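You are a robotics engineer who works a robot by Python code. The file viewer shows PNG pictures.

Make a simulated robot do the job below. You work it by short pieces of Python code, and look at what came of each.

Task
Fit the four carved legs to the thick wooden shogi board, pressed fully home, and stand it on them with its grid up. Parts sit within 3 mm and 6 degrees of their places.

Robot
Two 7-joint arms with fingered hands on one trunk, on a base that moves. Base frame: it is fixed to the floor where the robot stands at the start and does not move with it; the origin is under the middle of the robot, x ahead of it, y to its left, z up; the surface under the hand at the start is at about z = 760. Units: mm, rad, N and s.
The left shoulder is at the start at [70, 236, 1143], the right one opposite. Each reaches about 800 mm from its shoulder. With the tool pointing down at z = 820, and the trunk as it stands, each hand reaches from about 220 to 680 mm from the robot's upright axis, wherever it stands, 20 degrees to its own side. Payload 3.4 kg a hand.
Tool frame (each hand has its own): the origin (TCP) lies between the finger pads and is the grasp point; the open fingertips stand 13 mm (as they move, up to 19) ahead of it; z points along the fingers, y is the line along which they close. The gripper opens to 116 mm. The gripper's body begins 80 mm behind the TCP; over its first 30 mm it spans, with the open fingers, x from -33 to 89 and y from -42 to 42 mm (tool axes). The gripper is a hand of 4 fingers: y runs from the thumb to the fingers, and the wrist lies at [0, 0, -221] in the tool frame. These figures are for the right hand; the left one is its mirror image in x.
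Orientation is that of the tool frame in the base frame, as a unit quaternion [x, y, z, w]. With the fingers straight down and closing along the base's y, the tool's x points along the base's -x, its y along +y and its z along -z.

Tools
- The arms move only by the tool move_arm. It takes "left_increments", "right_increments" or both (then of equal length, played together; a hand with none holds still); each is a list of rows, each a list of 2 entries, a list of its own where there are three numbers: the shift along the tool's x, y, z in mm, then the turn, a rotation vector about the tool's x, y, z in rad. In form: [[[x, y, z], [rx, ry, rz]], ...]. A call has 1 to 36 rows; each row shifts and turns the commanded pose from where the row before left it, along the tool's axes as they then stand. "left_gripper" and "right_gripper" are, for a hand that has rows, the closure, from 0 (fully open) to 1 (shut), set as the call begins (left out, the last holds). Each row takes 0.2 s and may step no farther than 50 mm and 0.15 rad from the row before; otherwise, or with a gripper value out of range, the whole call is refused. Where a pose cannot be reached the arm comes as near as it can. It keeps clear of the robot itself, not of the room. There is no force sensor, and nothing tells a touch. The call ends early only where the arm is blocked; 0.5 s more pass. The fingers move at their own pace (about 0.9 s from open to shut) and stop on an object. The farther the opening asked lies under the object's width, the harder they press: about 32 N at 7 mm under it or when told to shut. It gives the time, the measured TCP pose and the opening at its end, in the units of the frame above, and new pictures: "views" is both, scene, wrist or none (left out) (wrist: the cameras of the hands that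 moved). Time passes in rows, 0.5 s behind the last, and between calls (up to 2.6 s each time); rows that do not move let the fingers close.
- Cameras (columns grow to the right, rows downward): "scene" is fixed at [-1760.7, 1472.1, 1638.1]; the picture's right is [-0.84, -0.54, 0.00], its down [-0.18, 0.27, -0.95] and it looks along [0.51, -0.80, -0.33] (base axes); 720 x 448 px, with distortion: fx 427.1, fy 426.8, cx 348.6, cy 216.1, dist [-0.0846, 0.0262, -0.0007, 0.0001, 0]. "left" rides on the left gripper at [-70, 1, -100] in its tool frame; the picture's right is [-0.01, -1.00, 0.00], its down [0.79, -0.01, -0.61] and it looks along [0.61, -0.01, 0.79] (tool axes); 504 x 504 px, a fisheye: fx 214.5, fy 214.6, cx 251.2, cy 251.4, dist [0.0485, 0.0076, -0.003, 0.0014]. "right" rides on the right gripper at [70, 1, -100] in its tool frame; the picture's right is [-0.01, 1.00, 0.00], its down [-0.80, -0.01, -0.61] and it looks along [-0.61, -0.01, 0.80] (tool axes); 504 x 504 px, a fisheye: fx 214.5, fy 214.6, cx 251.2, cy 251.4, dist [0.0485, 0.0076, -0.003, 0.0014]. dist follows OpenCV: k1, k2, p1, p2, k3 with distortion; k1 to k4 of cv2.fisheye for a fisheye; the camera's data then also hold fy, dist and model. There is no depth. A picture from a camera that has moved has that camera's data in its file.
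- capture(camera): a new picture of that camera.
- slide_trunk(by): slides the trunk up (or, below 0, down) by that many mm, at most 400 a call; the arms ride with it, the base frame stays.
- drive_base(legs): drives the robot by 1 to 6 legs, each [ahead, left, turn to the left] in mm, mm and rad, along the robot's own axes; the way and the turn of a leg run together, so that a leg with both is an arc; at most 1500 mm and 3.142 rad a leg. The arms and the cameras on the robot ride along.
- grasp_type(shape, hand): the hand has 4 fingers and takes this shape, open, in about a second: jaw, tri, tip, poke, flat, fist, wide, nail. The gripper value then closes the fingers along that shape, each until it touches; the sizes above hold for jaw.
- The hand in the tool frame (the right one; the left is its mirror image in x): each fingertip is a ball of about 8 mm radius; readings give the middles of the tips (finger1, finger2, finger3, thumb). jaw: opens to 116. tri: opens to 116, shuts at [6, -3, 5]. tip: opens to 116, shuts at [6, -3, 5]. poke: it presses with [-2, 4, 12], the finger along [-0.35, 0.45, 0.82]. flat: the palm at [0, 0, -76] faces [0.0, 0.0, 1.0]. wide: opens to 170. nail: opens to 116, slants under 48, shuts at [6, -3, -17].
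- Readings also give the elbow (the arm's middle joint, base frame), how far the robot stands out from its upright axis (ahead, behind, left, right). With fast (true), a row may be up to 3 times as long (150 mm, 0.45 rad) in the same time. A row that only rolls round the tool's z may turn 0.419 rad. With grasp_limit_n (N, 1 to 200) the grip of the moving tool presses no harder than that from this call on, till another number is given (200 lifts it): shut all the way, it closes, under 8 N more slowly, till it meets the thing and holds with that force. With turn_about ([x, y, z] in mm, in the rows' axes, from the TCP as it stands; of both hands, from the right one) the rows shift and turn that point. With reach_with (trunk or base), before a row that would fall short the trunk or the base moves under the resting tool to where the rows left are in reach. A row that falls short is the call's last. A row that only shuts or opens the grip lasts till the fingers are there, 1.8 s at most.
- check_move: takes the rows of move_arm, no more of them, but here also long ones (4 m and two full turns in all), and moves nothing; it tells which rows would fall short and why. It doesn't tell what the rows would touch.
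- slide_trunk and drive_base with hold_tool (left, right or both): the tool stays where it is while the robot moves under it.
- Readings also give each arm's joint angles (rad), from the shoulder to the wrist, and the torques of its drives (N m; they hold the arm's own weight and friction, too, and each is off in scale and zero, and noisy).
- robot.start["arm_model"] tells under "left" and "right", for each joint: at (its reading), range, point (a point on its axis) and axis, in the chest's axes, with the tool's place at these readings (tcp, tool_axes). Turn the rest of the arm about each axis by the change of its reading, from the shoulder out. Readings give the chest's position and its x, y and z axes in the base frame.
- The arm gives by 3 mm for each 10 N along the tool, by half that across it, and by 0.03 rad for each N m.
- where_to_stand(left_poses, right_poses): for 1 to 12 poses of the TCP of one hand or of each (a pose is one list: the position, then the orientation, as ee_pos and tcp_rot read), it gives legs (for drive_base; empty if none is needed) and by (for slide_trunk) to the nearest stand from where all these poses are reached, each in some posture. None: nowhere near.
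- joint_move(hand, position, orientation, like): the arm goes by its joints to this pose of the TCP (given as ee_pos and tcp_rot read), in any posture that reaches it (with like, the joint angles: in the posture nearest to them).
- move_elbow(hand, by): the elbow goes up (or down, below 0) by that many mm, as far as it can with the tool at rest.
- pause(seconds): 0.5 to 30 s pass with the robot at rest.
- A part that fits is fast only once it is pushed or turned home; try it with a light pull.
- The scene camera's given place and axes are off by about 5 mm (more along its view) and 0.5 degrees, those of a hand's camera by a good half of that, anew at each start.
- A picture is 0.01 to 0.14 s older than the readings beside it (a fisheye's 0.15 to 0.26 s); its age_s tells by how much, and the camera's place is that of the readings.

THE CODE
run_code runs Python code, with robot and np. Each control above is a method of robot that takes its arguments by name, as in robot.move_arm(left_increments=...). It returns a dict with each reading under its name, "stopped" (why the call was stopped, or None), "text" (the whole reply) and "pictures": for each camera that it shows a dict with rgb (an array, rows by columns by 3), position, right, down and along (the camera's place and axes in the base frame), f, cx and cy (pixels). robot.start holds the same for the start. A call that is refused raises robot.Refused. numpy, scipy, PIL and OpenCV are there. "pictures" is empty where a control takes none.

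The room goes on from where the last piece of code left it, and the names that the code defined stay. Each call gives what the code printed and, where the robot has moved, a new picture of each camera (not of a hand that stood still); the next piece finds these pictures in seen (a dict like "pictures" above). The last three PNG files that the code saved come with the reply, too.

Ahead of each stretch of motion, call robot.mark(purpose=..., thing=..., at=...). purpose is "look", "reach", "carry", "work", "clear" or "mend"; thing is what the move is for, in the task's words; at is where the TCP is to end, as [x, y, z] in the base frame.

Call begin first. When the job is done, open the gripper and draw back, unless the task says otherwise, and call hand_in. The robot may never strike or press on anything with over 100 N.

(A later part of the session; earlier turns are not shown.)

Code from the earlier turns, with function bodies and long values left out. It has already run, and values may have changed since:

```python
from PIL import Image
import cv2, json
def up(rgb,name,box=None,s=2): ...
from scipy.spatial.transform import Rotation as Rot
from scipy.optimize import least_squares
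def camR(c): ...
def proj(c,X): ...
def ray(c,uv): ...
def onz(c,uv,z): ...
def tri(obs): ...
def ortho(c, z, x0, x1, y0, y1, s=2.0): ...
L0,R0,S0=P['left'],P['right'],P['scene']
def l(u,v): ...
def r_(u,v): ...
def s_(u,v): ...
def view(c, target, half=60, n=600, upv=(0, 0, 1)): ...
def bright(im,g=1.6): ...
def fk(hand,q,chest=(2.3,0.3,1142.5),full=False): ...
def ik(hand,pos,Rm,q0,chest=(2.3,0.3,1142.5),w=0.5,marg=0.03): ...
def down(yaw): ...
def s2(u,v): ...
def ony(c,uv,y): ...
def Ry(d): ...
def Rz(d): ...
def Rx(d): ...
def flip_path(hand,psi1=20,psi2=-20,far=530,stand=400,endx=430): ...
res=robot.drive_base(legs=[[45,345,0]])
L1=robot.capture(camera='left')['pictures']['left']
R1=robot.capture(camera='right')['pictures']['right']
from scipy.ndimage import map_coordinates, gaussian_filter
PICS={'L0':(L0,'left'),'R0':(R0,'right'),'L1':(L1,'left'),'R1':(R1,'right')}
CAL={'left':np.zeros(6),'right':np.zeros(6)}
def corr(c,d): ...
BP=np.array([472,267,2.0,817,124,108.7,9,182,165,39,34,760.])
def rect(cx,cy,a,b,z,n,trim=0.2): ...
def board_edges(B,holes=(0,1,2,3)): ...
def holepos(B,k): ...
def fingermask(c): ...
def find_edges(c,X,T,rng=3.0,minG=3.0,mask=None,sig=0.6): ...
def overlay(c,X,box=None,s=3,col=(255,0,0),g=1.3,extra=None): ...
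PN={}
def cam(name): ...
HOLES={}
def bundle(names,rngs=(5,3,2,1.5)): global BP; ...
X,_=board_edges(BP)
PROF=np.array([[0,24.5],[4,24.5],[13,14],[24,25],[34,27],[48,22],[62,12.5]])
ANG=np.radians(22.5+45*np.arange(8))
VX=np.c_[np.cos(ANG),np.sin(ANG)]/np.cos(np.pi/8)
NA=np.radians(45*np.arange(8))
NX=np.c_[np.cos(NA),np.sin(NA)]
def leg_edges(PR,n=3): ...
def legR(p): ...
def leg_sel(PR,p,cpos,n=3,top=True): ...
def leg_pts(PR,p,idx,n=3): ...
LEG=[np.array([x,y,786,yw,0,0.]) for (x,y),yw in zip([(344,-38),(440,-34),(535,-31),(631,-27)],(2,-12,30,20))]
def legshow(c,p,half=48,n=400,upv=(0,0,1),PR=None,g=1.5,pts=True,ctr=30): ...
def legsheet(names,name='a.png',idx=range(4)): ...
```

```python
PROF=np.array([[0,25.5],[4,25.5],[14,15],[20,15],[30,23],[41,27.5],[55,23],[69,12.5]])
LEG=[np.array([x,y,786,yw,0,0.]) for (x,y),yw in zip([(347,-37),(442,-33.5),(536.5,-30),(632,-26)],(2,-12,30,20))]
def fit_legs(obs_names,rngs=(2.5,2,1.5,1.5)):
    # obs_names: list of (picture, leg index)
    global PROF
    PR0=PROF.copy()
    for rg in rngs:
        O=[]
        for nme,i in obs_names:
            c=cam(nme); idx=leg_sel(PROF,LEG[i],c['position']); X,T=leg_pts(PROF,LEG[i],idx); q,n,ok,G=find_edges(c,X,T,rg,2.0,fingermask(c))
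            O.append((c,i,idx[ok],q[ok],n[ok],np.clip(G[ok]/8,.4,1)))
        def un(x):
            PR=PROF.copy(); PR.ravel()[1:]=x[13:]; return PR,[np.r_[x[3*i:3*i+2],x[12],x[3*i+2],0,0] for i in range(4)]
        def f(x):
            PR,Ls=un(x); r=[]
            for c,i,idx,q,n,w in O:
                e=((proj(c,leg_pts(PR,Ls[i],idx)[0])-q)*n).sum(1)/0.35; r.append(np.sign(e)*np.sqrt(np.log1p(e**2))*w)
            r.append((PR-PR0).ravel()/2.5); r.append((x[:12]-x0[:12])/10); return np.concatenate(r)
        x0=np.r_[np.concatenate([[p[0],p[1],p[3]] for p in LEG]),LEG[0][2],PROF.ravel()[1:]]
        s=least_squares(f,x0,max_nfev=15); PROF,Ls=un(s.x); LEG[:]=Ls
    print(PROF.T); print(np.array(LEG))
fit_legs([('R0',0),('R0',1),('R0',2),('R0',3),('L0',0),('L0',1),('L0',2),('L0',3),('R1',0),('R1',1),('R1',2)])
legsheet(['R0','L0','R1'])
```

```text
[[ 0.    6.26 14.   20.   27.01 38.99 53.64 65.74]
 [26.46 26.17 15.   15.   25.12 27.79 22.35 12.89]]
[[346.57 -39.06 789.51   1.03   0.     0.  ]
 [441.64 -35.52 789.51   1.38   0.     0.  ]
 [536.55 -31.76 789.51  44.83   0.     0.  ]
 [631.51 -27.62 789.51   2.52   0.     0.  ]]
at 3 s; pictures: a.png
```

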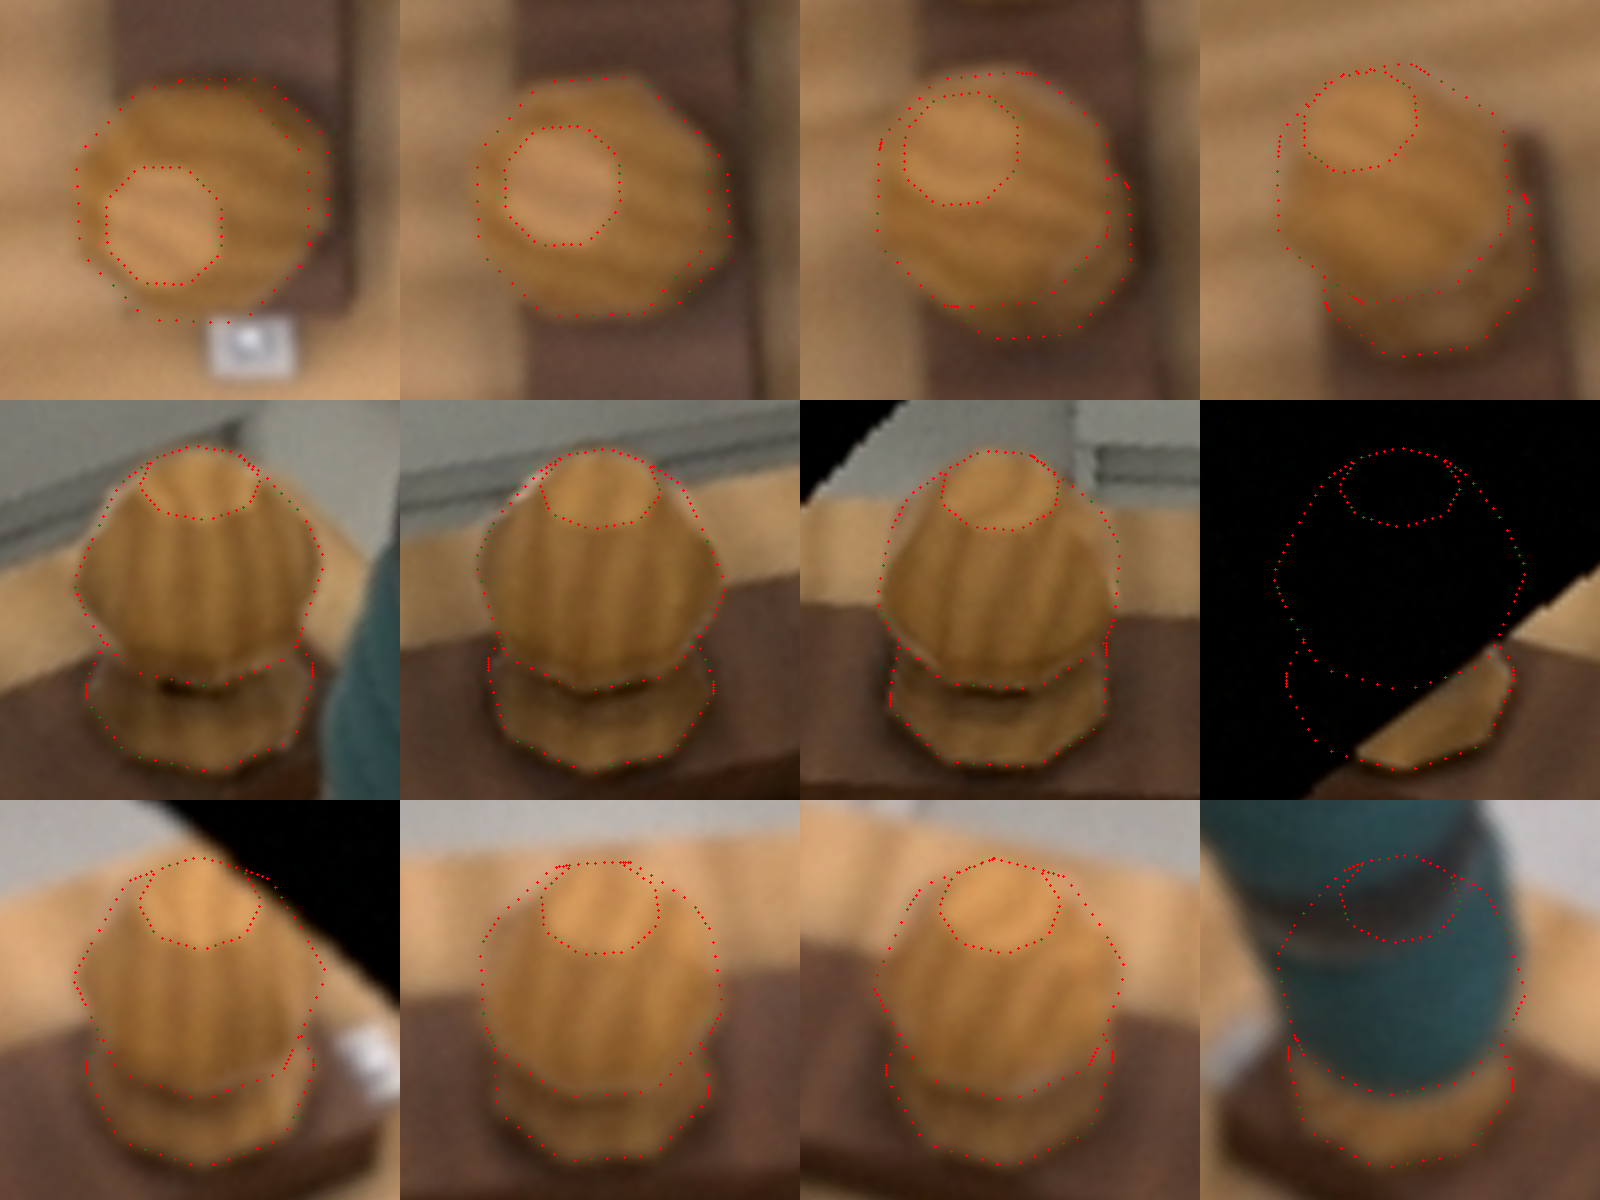

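```python
from scipy.spatial.transform import Slerp
from scipy.interpolate import PchipInterpolator
ST=res
def pose(h,r=None):
    r=r or ST; return np.array(r[h+'_ee_pos'],float),Rot.from_quat(r[h+'_tcp_rot']).as_matrix()
CMD={h:pose(h) for h in ('left','right')}
def torows(start,poses):
    p,R=start; rows=[]
    for p2,R2 in poses:
        rows.append([(R.T@(p2-p)).round(3).tolist(),Rot.from_matrix(R.T@R2).as_rotvec().round(5).tolist()]); p,R=p2,R2
    return rows
def path(start,wps,step=40,rstep=0.12,n=None,ease=True):
    Ps=np.array([start[0]]+[np.array(w[0],float) for w in wps]); Rs=Rot.from_matrix(np.array([start[1]]+[w[1] for w in wps]))
    d=np.maximum(np.linalg.norm(np.diff(Ps,axis=0),axis=1)/step,(Rs[:-1].inv()*Rs[1:]).magnitude()/rstep)+1e-6; s=np.r_[0,np.cumsum(d)]
    f=PchipInterpolator(s,Ps); sl=Slerp(s,Rs); N=n or max(1,int(np.ceil(s[-1]))+(1 if ease and s[-1]>1 else 0))
    while True:
        v=np.ones(N)
        if ease and N>2: v[0]=v[-1]=0.5
        u=np.minimum(np.cumsum(v)/v.sum()*s[-1],s[-1]); out=list(zip(f(u),sl(u).as_matrix())); rw=torows(start,out)
        if n or (max(np.linalg.norm(r[0]) for r in rw)<49 and max(np.linalg.norm(r[1]) for r in rw)<0.147): return out
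        N+=1
def report(r,hands=('right',)):
    for h in hands:
        p,R=pose(h,r); print(h,'pos',p,'err',p-CMD[h][0],'rot err deg',np.degrees(Rot.from_matrix(R@CMD[h][1].T).as_rotvec()),'w',r[h+'_width'])
        print('   q',r[h+'_joint angles'],'tq',r[h+'_joint torques'],'\n   tips',r[h+'_fingertips'],'elbow',r[h+'_elbow'])
    print('t',r['t'],'stopped',r['stopped'],'chest',r['chest position'])
def run(poses,grip=None,quiet=False,**kw):
    global ST
    a={}
    for h,ps in poses.items():
        a[h+'_increments']=torows(CMD[h],ps)
        if grip is not None and (not isinstance(grip,dict) or h in grip): a[h+'_gripper']=float(grip[h] if isinstance(grip,dict) else grip)
    r=robot.move_arm(**a,**kw); ST=r
    for h,ps in poses.items(): CMD[h]=(np.array(ps[-1][0]),ps[-1][1])
    if not quiet or r['stopped']: report(r,list(poses))
    if r['stopped']: print(r['text'])
    return r
def chk(poses):
    r=robot.check_move(**{h+'_increments':torows(CMD[h],ps) for h,ps in poses.items()}); print(r['text']); return r
def go(h,wps,grip=None,step=40,**kw): return run({h:path(CMD[h],wps,step)},grip,**kw)
def snap(h,name):
    c=robot.capture(camera=h)['pictures'][h]; PICS[name]=(c,h); return cam(name)
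def opening(w): return 1-w/116
PSI=24.8; RG=down(PSI)
tgt=np.array([536.6,-31.6,905])
ps=path(CMD['right'],[((532,60,990),down(18)),(tgt,RG)])
chk({'right':ps})
robot.mark(purpose="reach",thing="third carved leg",at=[536.6,-31.6,834.5])
run({'right':ps},opening(86))
c=snap('right','R2'); up(c['rgb'],'r.png',None,2)
```

```text
every row is in reach
right fingertips at the last pose, as now bent (base frame): [[489.0, 19.0, 899.0], [524.0, 35.0, 900.0], [579.0, -85.0, 900.0], [545.0, -101.0, 899.0]]
right pos [534.4 -33.3 903.2] err [-2.2 -1.7 -1.8] rot err deg [ 0.06  0.25 -0.09] w 85.5
   q [1.515, 1.183, -1.559, 1.613, -1.592, 1.532, 1.566] tq [8.0, -0.63, 5.59, 1.11, 0.02, -0.03, 0.12] 
   tips [[18.4, 50.3, 3.8], [-18.4, 50.0, 5.1], [-18.8, -50.0, 4.9], [18.9, -51.0, 5.1]] elbow [243.7, -131.0, 1139.2]
t 6.0 stopped None chest [49.8, 346.3, 1145.3]
at 6 s; pictures: scene, right, r.png
```

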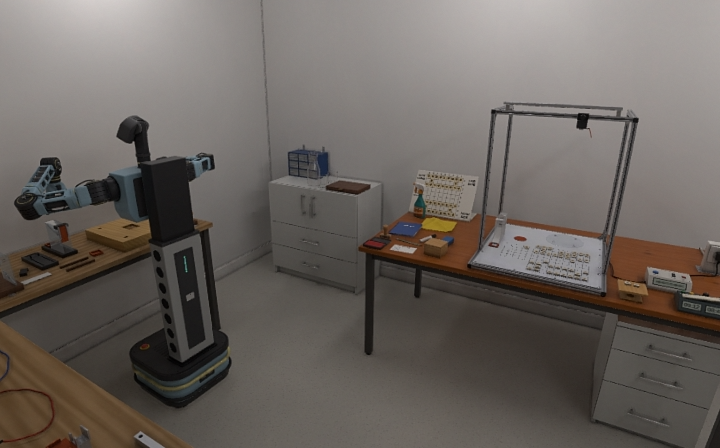

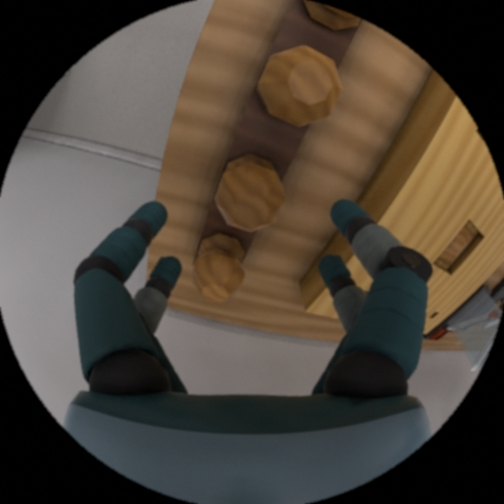

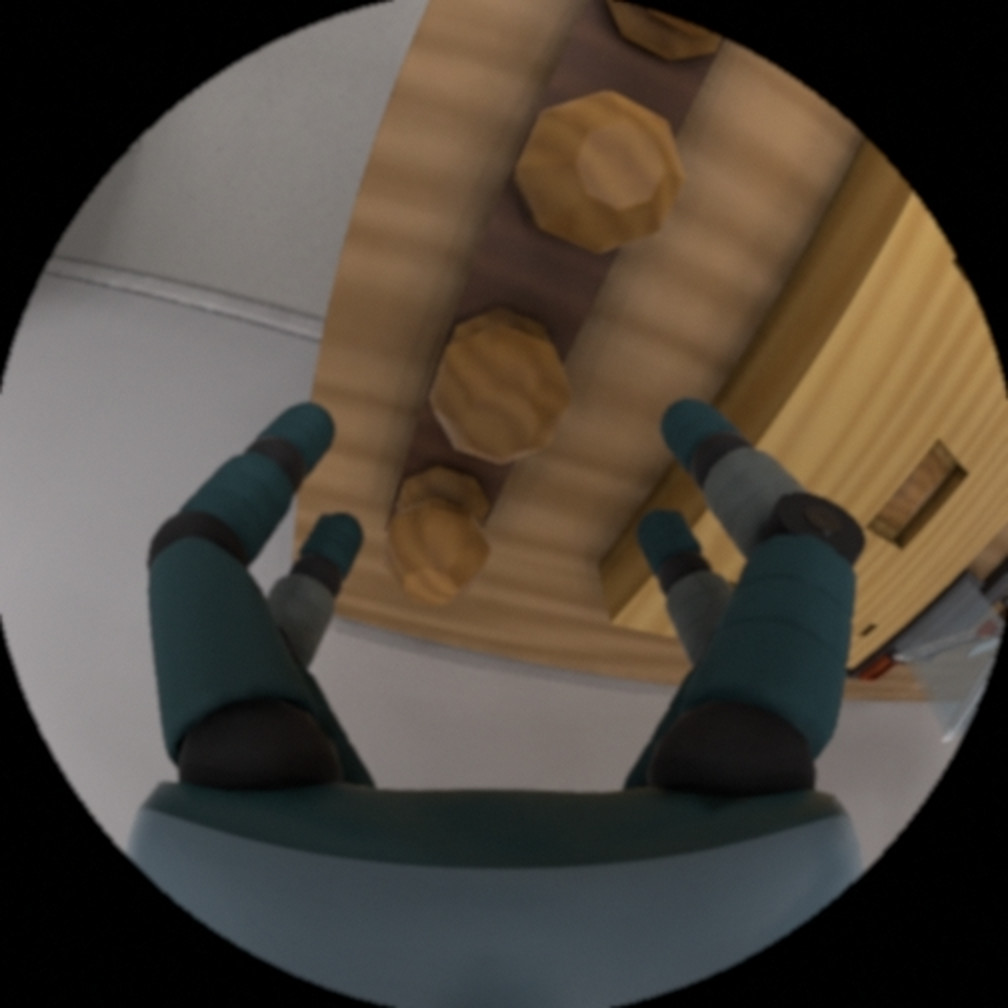

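```python
LOBS=[('R0',0),('R0',1),('R0',2),('R0',3),('L0',0),('L0',1),('L0',2),('L0',3),('R1',0),('R1',1),('R1',2),('R2',1),('R2',2),('R2',3)]
BOBS=['L0','R0','L1','R1','R2']
for p in LEG: p[3]=2.3
PRI=PROF.copy()
def rob(e): return np.sign(e)*np.sqrt(np.log1p(e**2))
def bundle2(rngs=(2.5,2,1.5)):
    global BP,PROF
    names=sorted(set(BOBS)|{n for n,i in LOBS}); nl=len(LEG)
    for rg in rngs:
        ob={}; O=[]
        for nme in BOBS:
            X,T=board_edges(BP,HOLES.get(nme,(0,1,2,3))); ob[nme]=find_edges(cam(nme),X,T,rg,5,fingermask(PICS[nme][0]))
        for nme,i in LOBS:
            c=cam(nme); idx=leg_sel(PROF,LEG[i],c['position']); X,T=leg_pts(PROF,LEG[i],idx); q,n,ok,G=find_edges(c,X,T,rg,2.0,fingermask(c))
            O.append((nme,i,idx[ok],q[ok],n[ok],np.clip(G[ok]/8,.4,1)))
        k0=23; k1=k0+3*nl+1; k2=k1+PROF.size-1
        def un(x):
            PR=PROF.copy(); PR.ravel()[1:]=x[k1:k2]
            return np.r_[x[:11],BP[11]],{'left':x[11:17],'right':x[17:23]},[np.r_[x[k0+3*i:k0+3*i+2],x[k1-1],x[k0+3*i+2],0,0] for i in range(nl)],PR,{n_:x[k2+6*i:k2+6*i+6] for i,n_ in enumerate(names)}
        def f(x):
            B,cl,Ls,PR,pn=un(x); r=[]; cs={n_:corr(PICS[n_][0],cl[PICS[n_][1]]+pn[n_]) for n_ in names}; XL=leg_edges(PR)[0]
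            for nme in BOBS:
                q,n,ok,G=ob[nme]; X,_=board_edges(B,HOLES.get(nme,(0,1,2,3))); r.append(0.6*rob(((proj(cs[nme],X[ok])-q[ok])*n[ok]).sum(1)/0.3))
            for nme,i,idx,q,n,w in O: r.append(0.6*w*rob(((proj(cs[nme],XL[idx]@legR(Ls[i]).T+Ls[i][:3])-q)*n).sum(1)/0.35))
            for n_ in names: r.append(pn[n_]/np.array([.3,.3,.3,1.5,1.5,1.5]))
            r.append(x[11:23]/np.tile([2,2,2.5,4,4,4],2)); r.append((PR-PRI).ravel()/2); return np.concatenate(r)
        x0=np.r_[BP[:11],CAL['left'],CAL['right'],np.concatenate([[p[0],p[1],p[3]] for p in LEG]),LEG[0][2],PROF.ravel()[1:],np.concatenate([PN.get(n_,np.zeros(6)) for n_ in names])]
        s=least_squares(f,x0,max_nfev=12,x_scale='jac'); BP,cl,Ls,PROF,pn=un(s.x); CAL.update(cl); LEG[:]=Ls; PN.update(pn)
    sd=np.sqrt(np.diag(np.linalg.pinv(s.jac.T@s.jac)))
    print('BP',BP,'sd',sd[:4]); print('CAL',CAL,sd[17:23]); print(PROF.T); print(np.array(LEG)); print({k:v for k,v in pn.items()})
import time; t0=time.time(); bundle2((4,2.5,2,1.5)); print(time.time()-t0)
c=cam('R2'); Image.fromarray(np.hstack([legshow(c,LEG[i],42,560,(1,0,0)) for i in (1,2,3)])).save('a.png')
```

```text
BP [471.82 265.38   2.25 818.38 126.02 110.27   8.98 182.48 167.08  39.84  34.71 760.  ] sd [1.   1.06 0.09 1.66]
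CAL {'left': array([ 1.75,  2.72, -4.7 , -0.66, -1.13,  2.94]), 'right': array([-0.19, -1.83,  5.76,  0.37,  0.19, -3.99])} [1.04 1.26 1.45 1.38 1.36 1.51]
[[ 0.    7.04 14.   20.   26.5  37.74 52.23 65.46]
 [26.63 26.21 15.   15.   24.95 27.77 23.83 12.85]]
[[346.56 -40.03 790.36   1.35   0.     0.  ]
 [441.46 -36.4  790.36   1.91   0.     0.  ]
 [536.45 -32.8  790.36   2.16   0.     0.  ]
 [631.42 -28.97 790.36   2.46   0.     0.  ]]
{'L0': array([-0.03,  0.08, -0.03,  0.28, -0.34, -0.21]), 'L1': array([ 0.06, -0.02, -0.04, -0.37,  0.18,  0.62]), 'R0': array([-0.01,  0.03, -0.07,  0.38, -0.27,  0.36]), 'R1': array([ 0.01, -0.03, -0.06, -0.25, -0.71, -0.43]), 'R2': array([ 0.  , -0.04,  0.22, -0.08,  1.  , -0.5 ])}
86.22370553016663
at 6 s; pictures: a.png
```

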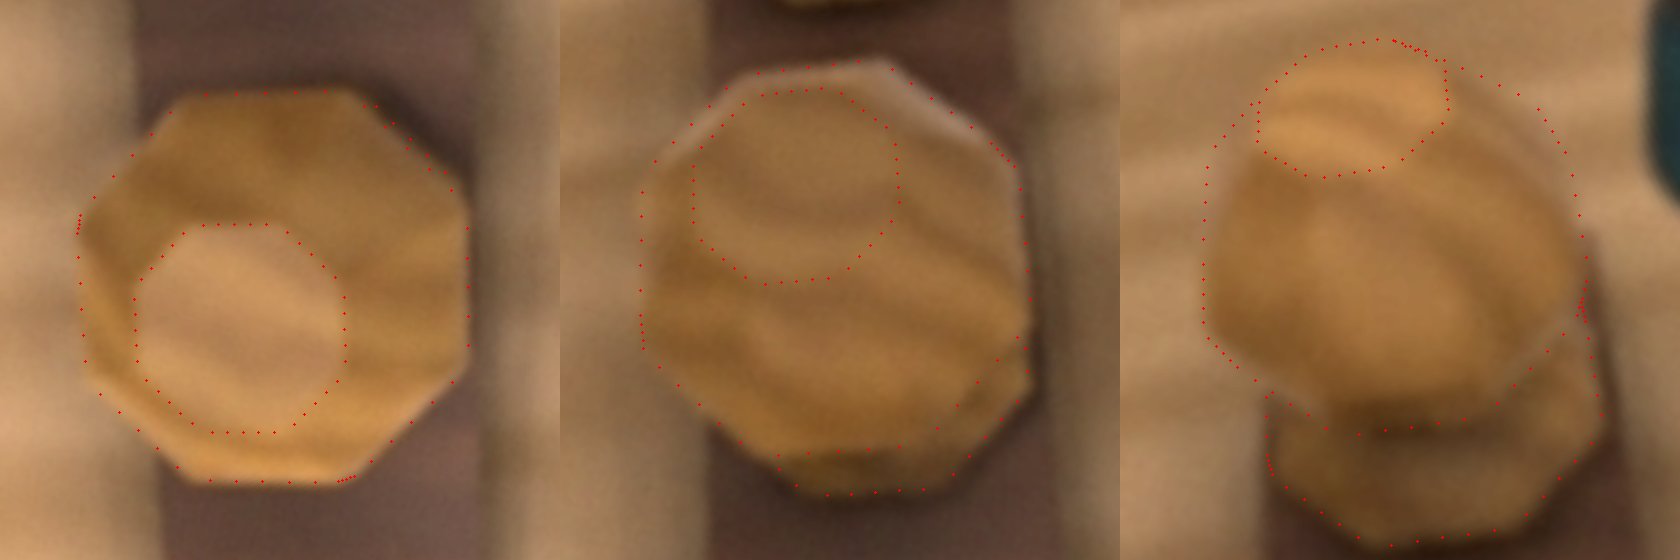

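```python
def tipcircles(c,h,r,rad=8):
    p,R=pose(h,r); out=[]
    for t in r[h+'_fingertips']:
        X=p+R@np.array(t); a=X-c['position']; a/=np.linalg.norm(a); u=np.cross(a,[0.3,0.5,1]); u/=np.linalg.norm(u); v=np.cross(a,u)
        out+=[X+rad*(np.cos(k)*u+np.sin(k)*v) for k in np.linspace(0,2*np.pi,24,endpoint=False)]
    return np.array(out)
c=cam('R2'); c0=PICS['R2'][0]
a=overlay(c,tipcircles(c,'right',ST),(110,180,400,320),5,extra=proj(c0,tipcircles(c0,'right',ST)),g=1.8)
c=cam('L1'); c0=PICS['L1'][0]
b=overlay(c,tipcircles(c,'left',res),(110,180,400,320),5,extra=proj(c0,tipcircles(c0,'left',res)),g=1.8)
Image.fromarray(np.vstack([a,b])).save('a.png')
```

```text
at 6 s; pictures: a.png
```

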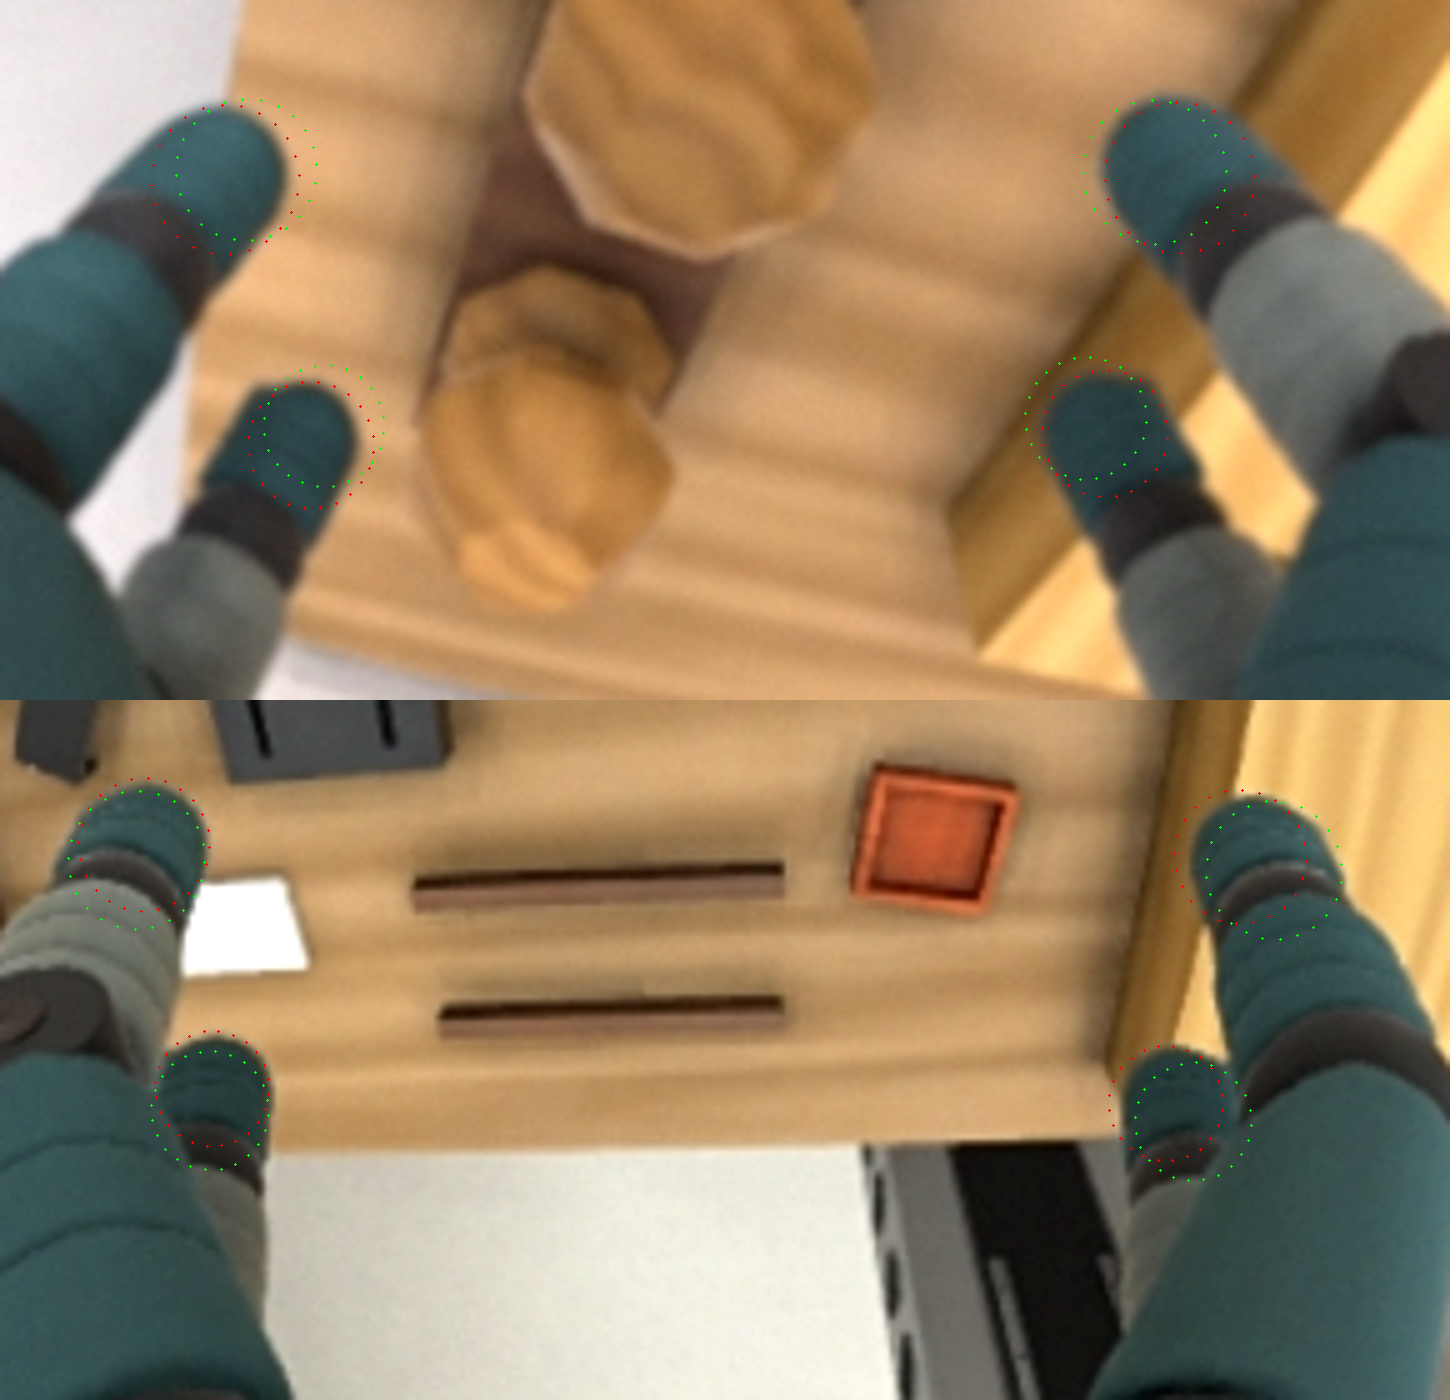

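```python
CMD['right']=pose('right')
go('right',[((536.45,-32.8,834.5),RG)],step=30)
c=snap('right','R3'); S3=ST
Image.fromarray(np.hstack([overlay(c,leg_pts(PROF,LEG[2],leg_sel(PROF,LEG[2],c['position'],5),5)[0],(130,120,370,360),4)])).save('a.png')
```

```text
right pos [537.3 -30.9 837.1] err [0.85 1.9  2.6 ] rot err deg [-0.01 -0.47 -0.09] w 85.5
   q [1.391, 1.15, -1.599, 1.571, -1.649, 1.37, 1.566] tq [7.55, 0.01, 5.36, 1.21, -0.08, -0.11, 0.21] 
   tips [[18.4, 50.3, 3.8], [-18.4, 50.0, 5.1], [-18.8, -50.0, 4.9], [18.9, -51.0, 5.1]] elbow [247.7, -128.8, 1119.9]
t 7.4 stopped None chest [49.8, 346.3, 1145.3]
at 7 s; pictures: scene, right, a.png
```

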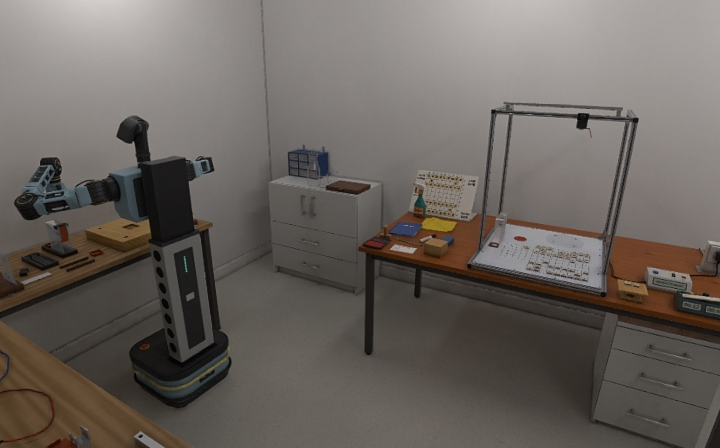

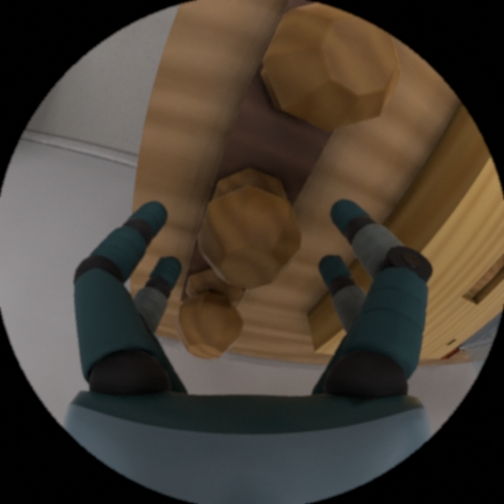

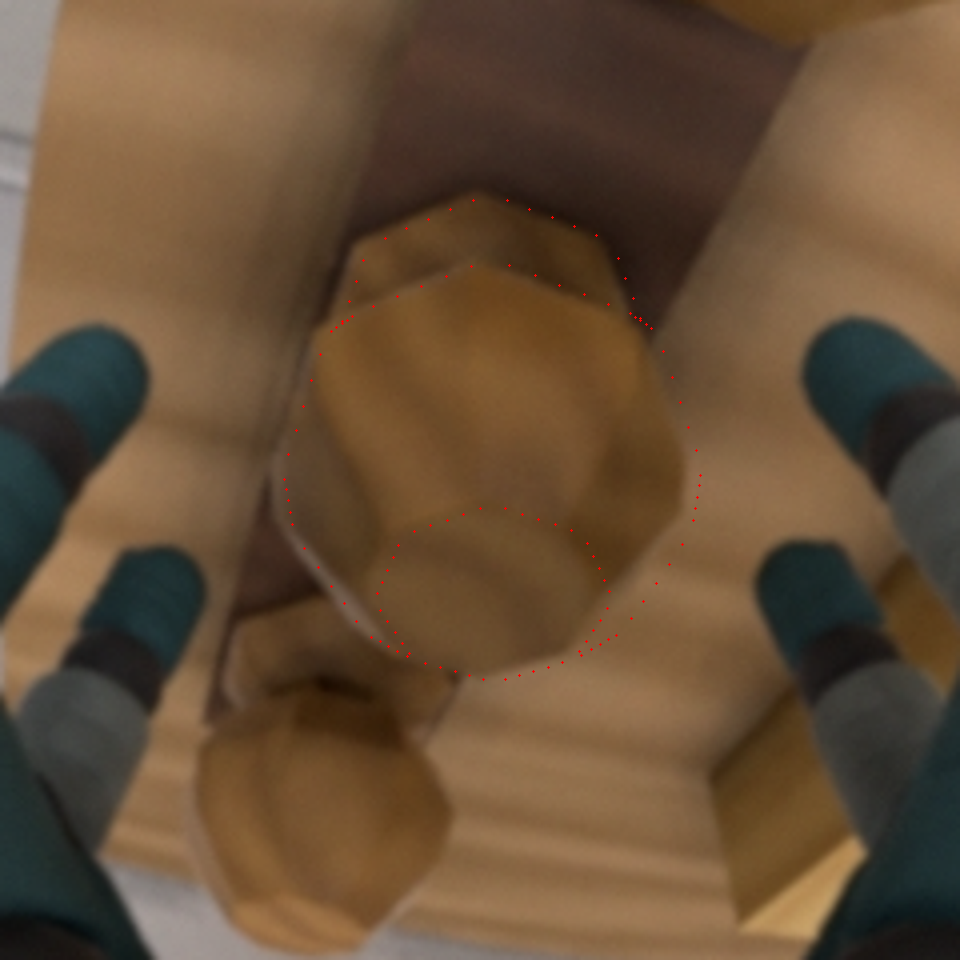

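```python
r=robot.capture(camera='right'); print(r['text']); c2=r['pictures']['right']; c1=PICS['R3'][0]
print(c2['position'],c1['position'],seen['right']['position'],c2['age_s'],c1['age_s']); print(np.abs(c2['rgb'].astype(int)-c1['rgb']).mean(), np.abs(seen['right']['rgb'].astype(int)-c1['rgb']).mean())
print(robot.check_move(right_increments=[[[0,0,0],[0,0,0]]])['text'])
for nme,S in (('start',robot.start),('drive',res),('R3',S3)):
    for h in ('left','right'):
        p,R=fk(h,S[h+'_joint angles'],np.zeros(3)); A=np.array(S['chest axes']).T; p=A@p+S['chest position']; R=A@R; pm,Rm=pose(h,S)
        print(nme,h,pm-p,np.degrees(Rot.from_matrix(Rm@R.T).as_rotvec()))
```

```text
taken
[473.3 -61.4 934.7] [473.3 -61.4 934.7] [473.3 -61.4 934.7] 0.241 0.241
1.0564282039976485 1.7002511652809271
every row is in reach
right fingertips at the last pose, as now bent (base frame): [[499.0, 5.0, 832.0], [533.0, 21.0, 831.0], [575.0, -70.0, 831.0], [541.0, -86.0, 831.0]]
start left [ 4.92  0.86 -1.69] [-0.03  0.26  0.01]
start right [ 4.62  0.09 -0.4 ] [ 0.01  0.08 -0.08]
drive left [ 3.88  0.81 -0.32] [-0.04  0.05 -0.17]
drive right [5.14 0.74 0.32] [-0.    0.27 -0.14]
R3 left [ 2.06 -1.49 -1.65] [-0.03  0.08 -0.27]
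R3 right [ 1.95  0.88 -1.13] [-0.07  0.08  0.  ]
at 7 s; pictures: scene
```

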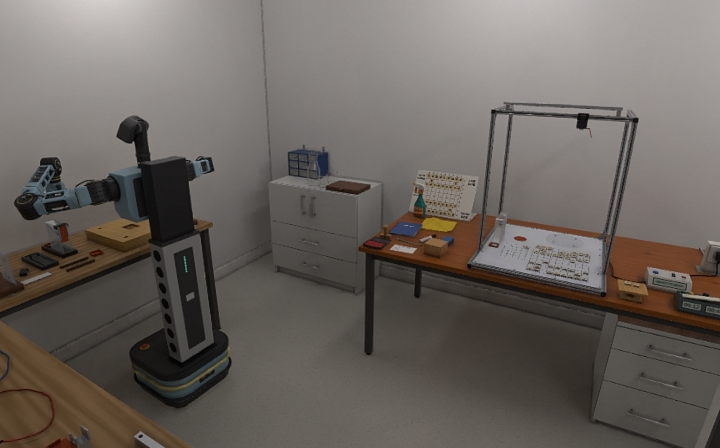

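```python
def rel(c,h,S):
    p,R=pose(h,S); return R.T@(c['position']-p), camR(c)@R
for nme,S in (('L0',robot.start),('L1',res),('R0',robot.start),('R1',res),('R3',S3)):
    c,h=PICS[nme]; a,M=rel(c,h,S); print(nme,a,(M*1000).round(0).ravel())
PICS['R3']=(c2,'right')
def fit_cam(nme,legs=(),board=True,holes=(0,1,2,3),rngs=(5,3,2,1.5),pri=(1.5,1.5,1.5,4,4,4),mask=None):
    c0,h=PICS[nme]; pn=PN.get(nme,np.zeros(6)); m=fingermask(c0)
    if mask is not None: m=m|mask
    for rg in rngs:
        c=corr(c0,CAL[h]+pn); Xs=[];qs=[];ns=[];ws=[]
        if board:
            X,T=board_edges(BP,holes); q,n,ok,G=find_edges(c,X,T,rg,5,m); Xs.append(X[ok]);qs.append(q[ok]);ns.append(n[ok]);ws.append(np.ones(ok.sum()))
        for p in legs:
            X,T=leg_pts(PROF,p,leg_sel(PROF,p,c['position'])); q,n,ok,G=find_edges(c,X,T,rg,2,m); Xs.append(X[ok]);qs.append(q[ok]);ns.append(n[ok]);ws.append(np.clip(G[ok]/8,.4,1))
        X,q,n,w=map(np.concatenate,(Xs,qs,ns,ws))
        s=least_squares(lambda x:np.r_[0.6*w*rob(((proj(corr(c0,CAL[h]+x),X)-q)*n).sum(1)/max(0.35,rg/5)),x/np.array(pri)],pn); pn=s.x
    PN[nme]=pn; e=((proj(cam(nme),X)-q)*n).sum(1); print(nme,'cam fit',pn,'sd',np.sqrt(np.diag(np.linalg.inv(s.jac.T@s.jac))),'n',len(e),'med',np.median(abs(e)).round(2)); return cam(nme)
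c=fit_cam('R3',LEG[1:])
Image.fromarray(np.hstack([legshow(c,LEG[i],42,560,(1,0,0)) for i in (1,2,3)])).save('a.png')
```

```text
L0 [-67.7    0.7  -99.44] [   -9. -1000.    -1.   796.    -7.  -605.   605.    -6.   796.]
L1 [-69.4    0.52 -98.2 ] [  -11. -1000.    -1.   793.    -8.  -609.   609.    -7.   793.]
R0 [ 69.71   2.66 -98.3 ] [  -8. 1000.    0. -796.   -6. -605. -605.   -5.  796.]
R1 [ 70.49   0.22 -98.12] [  -8. 1000.    0. -794.   -6. -608. -608.   -5.  794.]
R3 [ 70.17  -1.31 -98.12] [ -10. 1000.    0. -797.   -8. -604. -604.   -6.  797.]
R3 cam fit [ 1.81  0.17 -0.41  2.46 -1.79  0.83] sd [0.14 0.18 0.13 1.16 0.9  0.65] n 220 med 0.35
at 7 s; pictures: a.png
```

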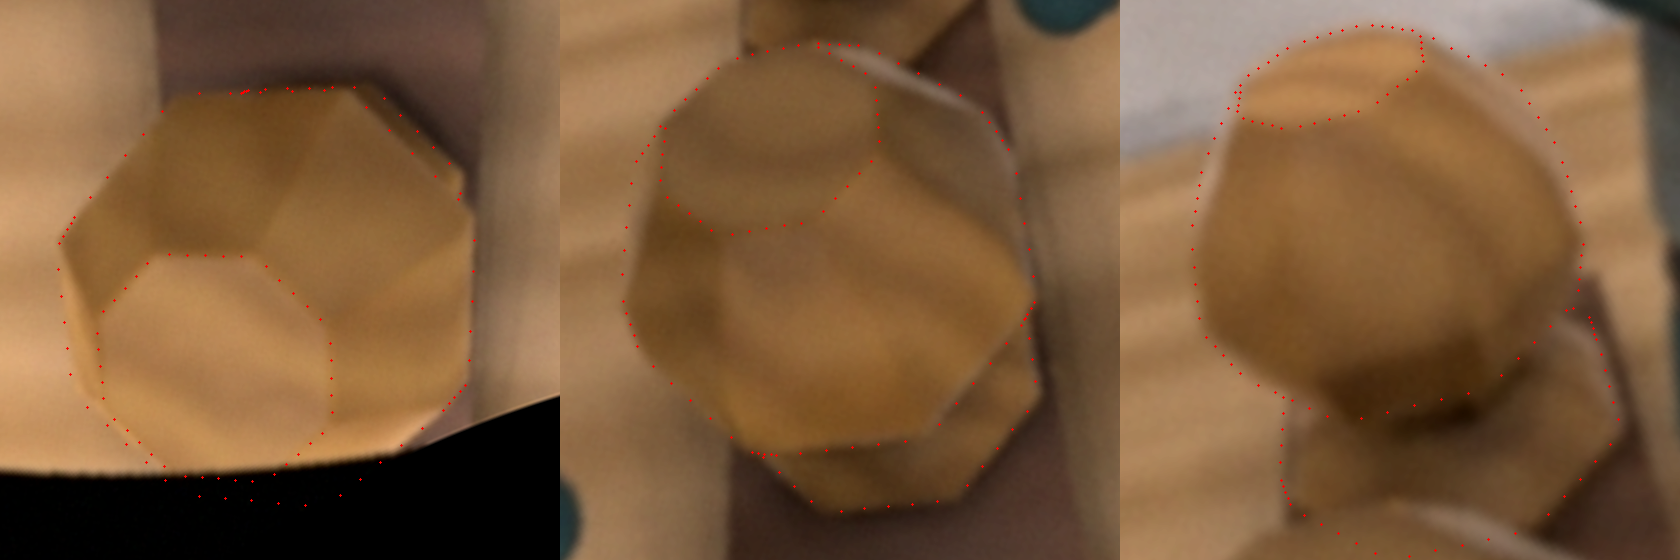

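```python
import inspect
PNP=np.array([1.1,1.1,1.1,2.5,2.5,2.5])
def bundle2(rngs=(2.5,2,1.5)):
    global BP,PROF
    names=sorted(set(BOBS)|{n for n,i in LOBS}); nl=len(LEG)
    for rg in rngs:
        ob={}; O=[]
        for nme in BOBS:
            X,T=board_edges(BP,HOLES.get(nme,(0,1,2,3))); ob[nme]=find_edges(cam(nme),X,T,rg,5,fingermask(PICS[nme][0]))
        for nme,i in LOBS:
            c=cam(nme); idx=leg_sel(PROF,LEG[i],c['position']); X,T=leg_pts(PROF,LEG[i],idx); q,n,ok,G=find_edges(c,X,T,rg,2.0,fingermask(c))
            O.append((nme,i,idx[ok],q[ok],n[ok],np.clip(G[ok]/8,.4,1)))
        k0=23; k1=k0+3*nl+1; k2=k1+PROF.size-1; memo={}
        def un(x):
            PR=PROF.copy(); PR.ravel()[1:]=x[k1:k2]
            return np.r_[x[:11],BP[11]],{'left':x[11:17],'right':x[17:23]},[np.r_[x[k0+3*i:k0+3*i+2],x[k1-1],x[k0+3*i+2],0,0] for i in range(nl)],PR,{n_:x[k2+6*i:k2+6*i+6] for i,n_ in enumerate(names)}
        def mm(key,fn):
            if key not in memo: memo[key]=fn()
            return memo[key]
        def f(x):
            B,cl,Ls,PR,pn=un(x); r=[]; cs={n_:corr(PICS[n_][0],cl[PICS[n_][1]]+pn[n_]) for n_ in names}; XL=mm(PR.tobytes(),lambda:leg_edges(PR)[0])
            for nme in BOBS:
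                hs=HOLES.get(nme,(0,1,2,3)); q,n,ok,G=ob[nme]; X=mm((B.tobytes(),hs),lambda:board_edges(B,hs)[0]); r.append(0.6*rob(((proj(cs[nme],X[ok])-q[ok])*n[ok]).sum(1)/0.3))
            for nme,i,idx,q,n,w in O: r.append(0.6*w*rob(((proj(cs[nme],XL[idx]@legR(Ls[i]).T+Ls[i][:3])-q)*n).sum(1)/0.35))
            for n_ in names: r.append(pn[n_]/PNP)
            r.append(x[11:23]/np.tile([2,2,3,4,4,4],2)); r.append((PR-PRI).ravel()/3); return np.concatenate(r)
        x0=np.r_[BP[:11],CAL['left'],CAL['right'],np.concatenate([[p[0],p[1],p[3]] for p in LEG]),LEG[0][2],PROF.ravel()[1:],np.concatenate([PN.get(n_,np.zeros(6)) for n_ in names])]
        s=least_squares(f,x0,max_nfev=12,x_scale='jac'); BP,cl,Ls,PROF,pn=un(s.x); CAL.update(cl); LEG[:]=Ls; PN.update(pn)
    sd=np.sqrt(np.diag(np.linalg.pinv(s.jac.T@s.jac)))
    print('BP',BP,'sd',sd[:4],'cost',s.cost); print('CAL',CAL,sd[17:23]); print(PROF.T); print(np.array(LEG)); print({k:v for k,v in pn.items()})
PROF=np.array([[0,26.5],[6,26.3],[14,15],[20,15],[29,26],[44,27.8],[65.5,12.9]]); PRI=PROF.copy()
LOBS+=[('R3',1),('R3',2),('R3',3)]; BOBS+=['R3']
t0=time.time(); bundle2((3,2,1.5,1.5)); print(time.time()-t0)
Image.fromarray(np.vstack([np.hstack([legshow(cam(n_),LEG[i],42,500,(1,0,0)) for i in (1,2,3)]) for n_ in ('R3','R2')]+[np.hstack([legshow(cam('L0'),LEG[i],46,500) for i in (0,1,2)])])).save('a.png')
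```

```text
BP [472.61 265.99   2.27 817.76 126.26 110.46   9.01 182.88 167.38  39.89  34.78 760.  ] sd [1.5  1.38 0.13 1.97] cost 135.53078340427578
CAL {'left': array([ 0.85,  1.71, -5.  , -0.4 , -0.8 ,  2.84]), 'right': array([ 0.22, -1.23,  5.78,  1.35, -0.1 , -3.12])} [1.41 1.58 1.81 1.52 1.85 2.12]
[[ 0.    6.04 14.   20.   27.78 40.4  65.3 ]
 [26.92 26.16 15.   15.   26.   27.85 12.87]]
[[346.99 -39.97 790.03   3.15   0.     0.  ]
 [442.21 -36.37 790.03   1.79   0.     0.  ]
 [537.5  -32.73 790.03   1.83   0.     0.  ]
 [632.78 -28.93 790.03   1.13   0.     0.  ]]
{'L0': array([ 0.18,  0.41, -0.12, -0.18, -1.03,  0.02]), 'L1': array([ 0.08,  0.11, -0.56,  0.02,  0.72,  1.09]), 'R0': array([-0.14,  0.13, -0.34,  0.49,  0.88,  0.73]), 'R1': array([-0.11, -0.38,  0.11, -0.2 , -1.17, -1.34]), 'R2': array([-0.7 , -0.15,  0.69, -0.95,  1.8 , -0.92]), 'R3': array([ 1.01,  0.03,  0.32,  1.18, -1.55,  0.3 ])}
42.95076537132263
at 7 s; pictures: a.png
```

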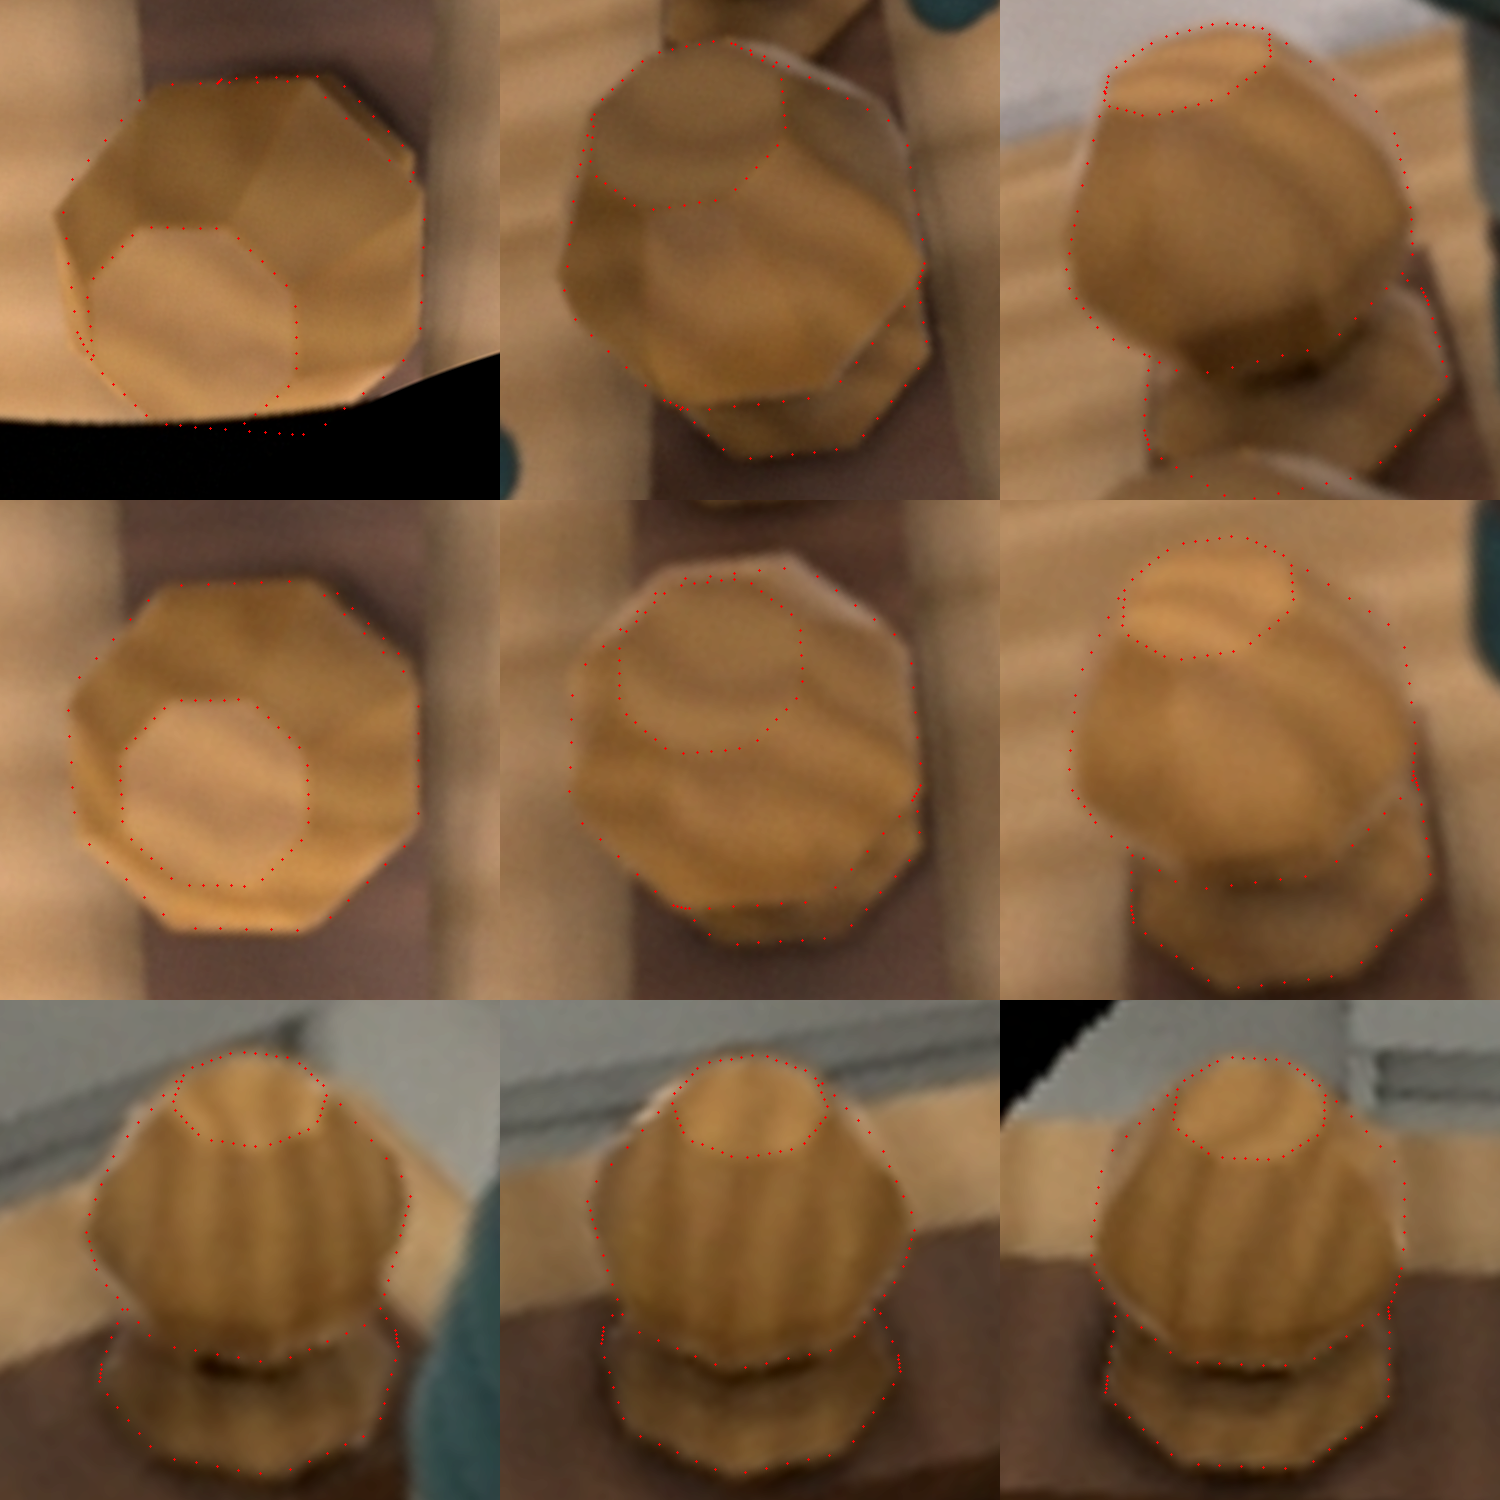

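```python
PROF=np.array([[0,26.6],[6,26.3],[14,15],[19,15],[24,20],[34,27.6],[46,27.6],[65.3,12.9]]); PRI=PROF.copy()
bundle2((3,2,1.5,1.5))
Image.fromarray(np.vstack([np.hstack([legshow(cam(n_),LEG[i],42,500,(1,0,0)) for i in (1,2,3)]) for n_ in ('R3','R2')]+[np.hstack([legshow(cam('L0'),LEG[i],46,500) for i in (0,1,2)])])).save('a.png')
```

```text
BP [472.84 265.8    2.28 818.   126.2  110.41   9.01 182.84 167.28  39.85  34.77 760.  ] sd [1.5  1.38 0.13 1.97] cost 130.25286772309383
CAL {'left': array([ 1.05,  1.64, -5.15, -0.4 , -1.  ,  2.92]), 'right': array([ 0.38, -1.2 ,  5.86,  2.08,  0.16, -2.99])} [1.41 1.58 1.81 1.5  1.85 2.11]
[[ 0.    6.57 14.   19.   24.23 34.89 47.7  64.83]
 [27.   25.87 15.   15.   23.81 27.76 25.57 12.81]]
[[347.44 -40.01 790.81   2.3    0.     0.  ]
 [442.5  -36.26 790.81   2.59   0.     0.  ]
 [537.74 -32.6  790.81   2.25   0.     0.  ]
 [632.58 -28.86 790.81   0.9    0.     0.  ]]
{'L0': array([ 0.14,  0.38, -0.17, -0.18, -1.05,  0.07]), 'L1': array([ 0.18,  0.12, -0.52,  0.02,  0.66,  1.07]), 'R0': array([-0.22, -0.06, -0.17,  0.58,  0.27,  0.63]), 'R1': array([-0.07, -0.22, -0.07, -0.5 , -0.87, -0.69]), 'R2': array([-0.65, -0.27,  0.72, -0.47,  2.06, -1.41]), 'R3': array([ 1.06,  0.19,  0.32,  1.21, -1.39,  0.3 ])}
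at 7 s; pictures: a.png
```

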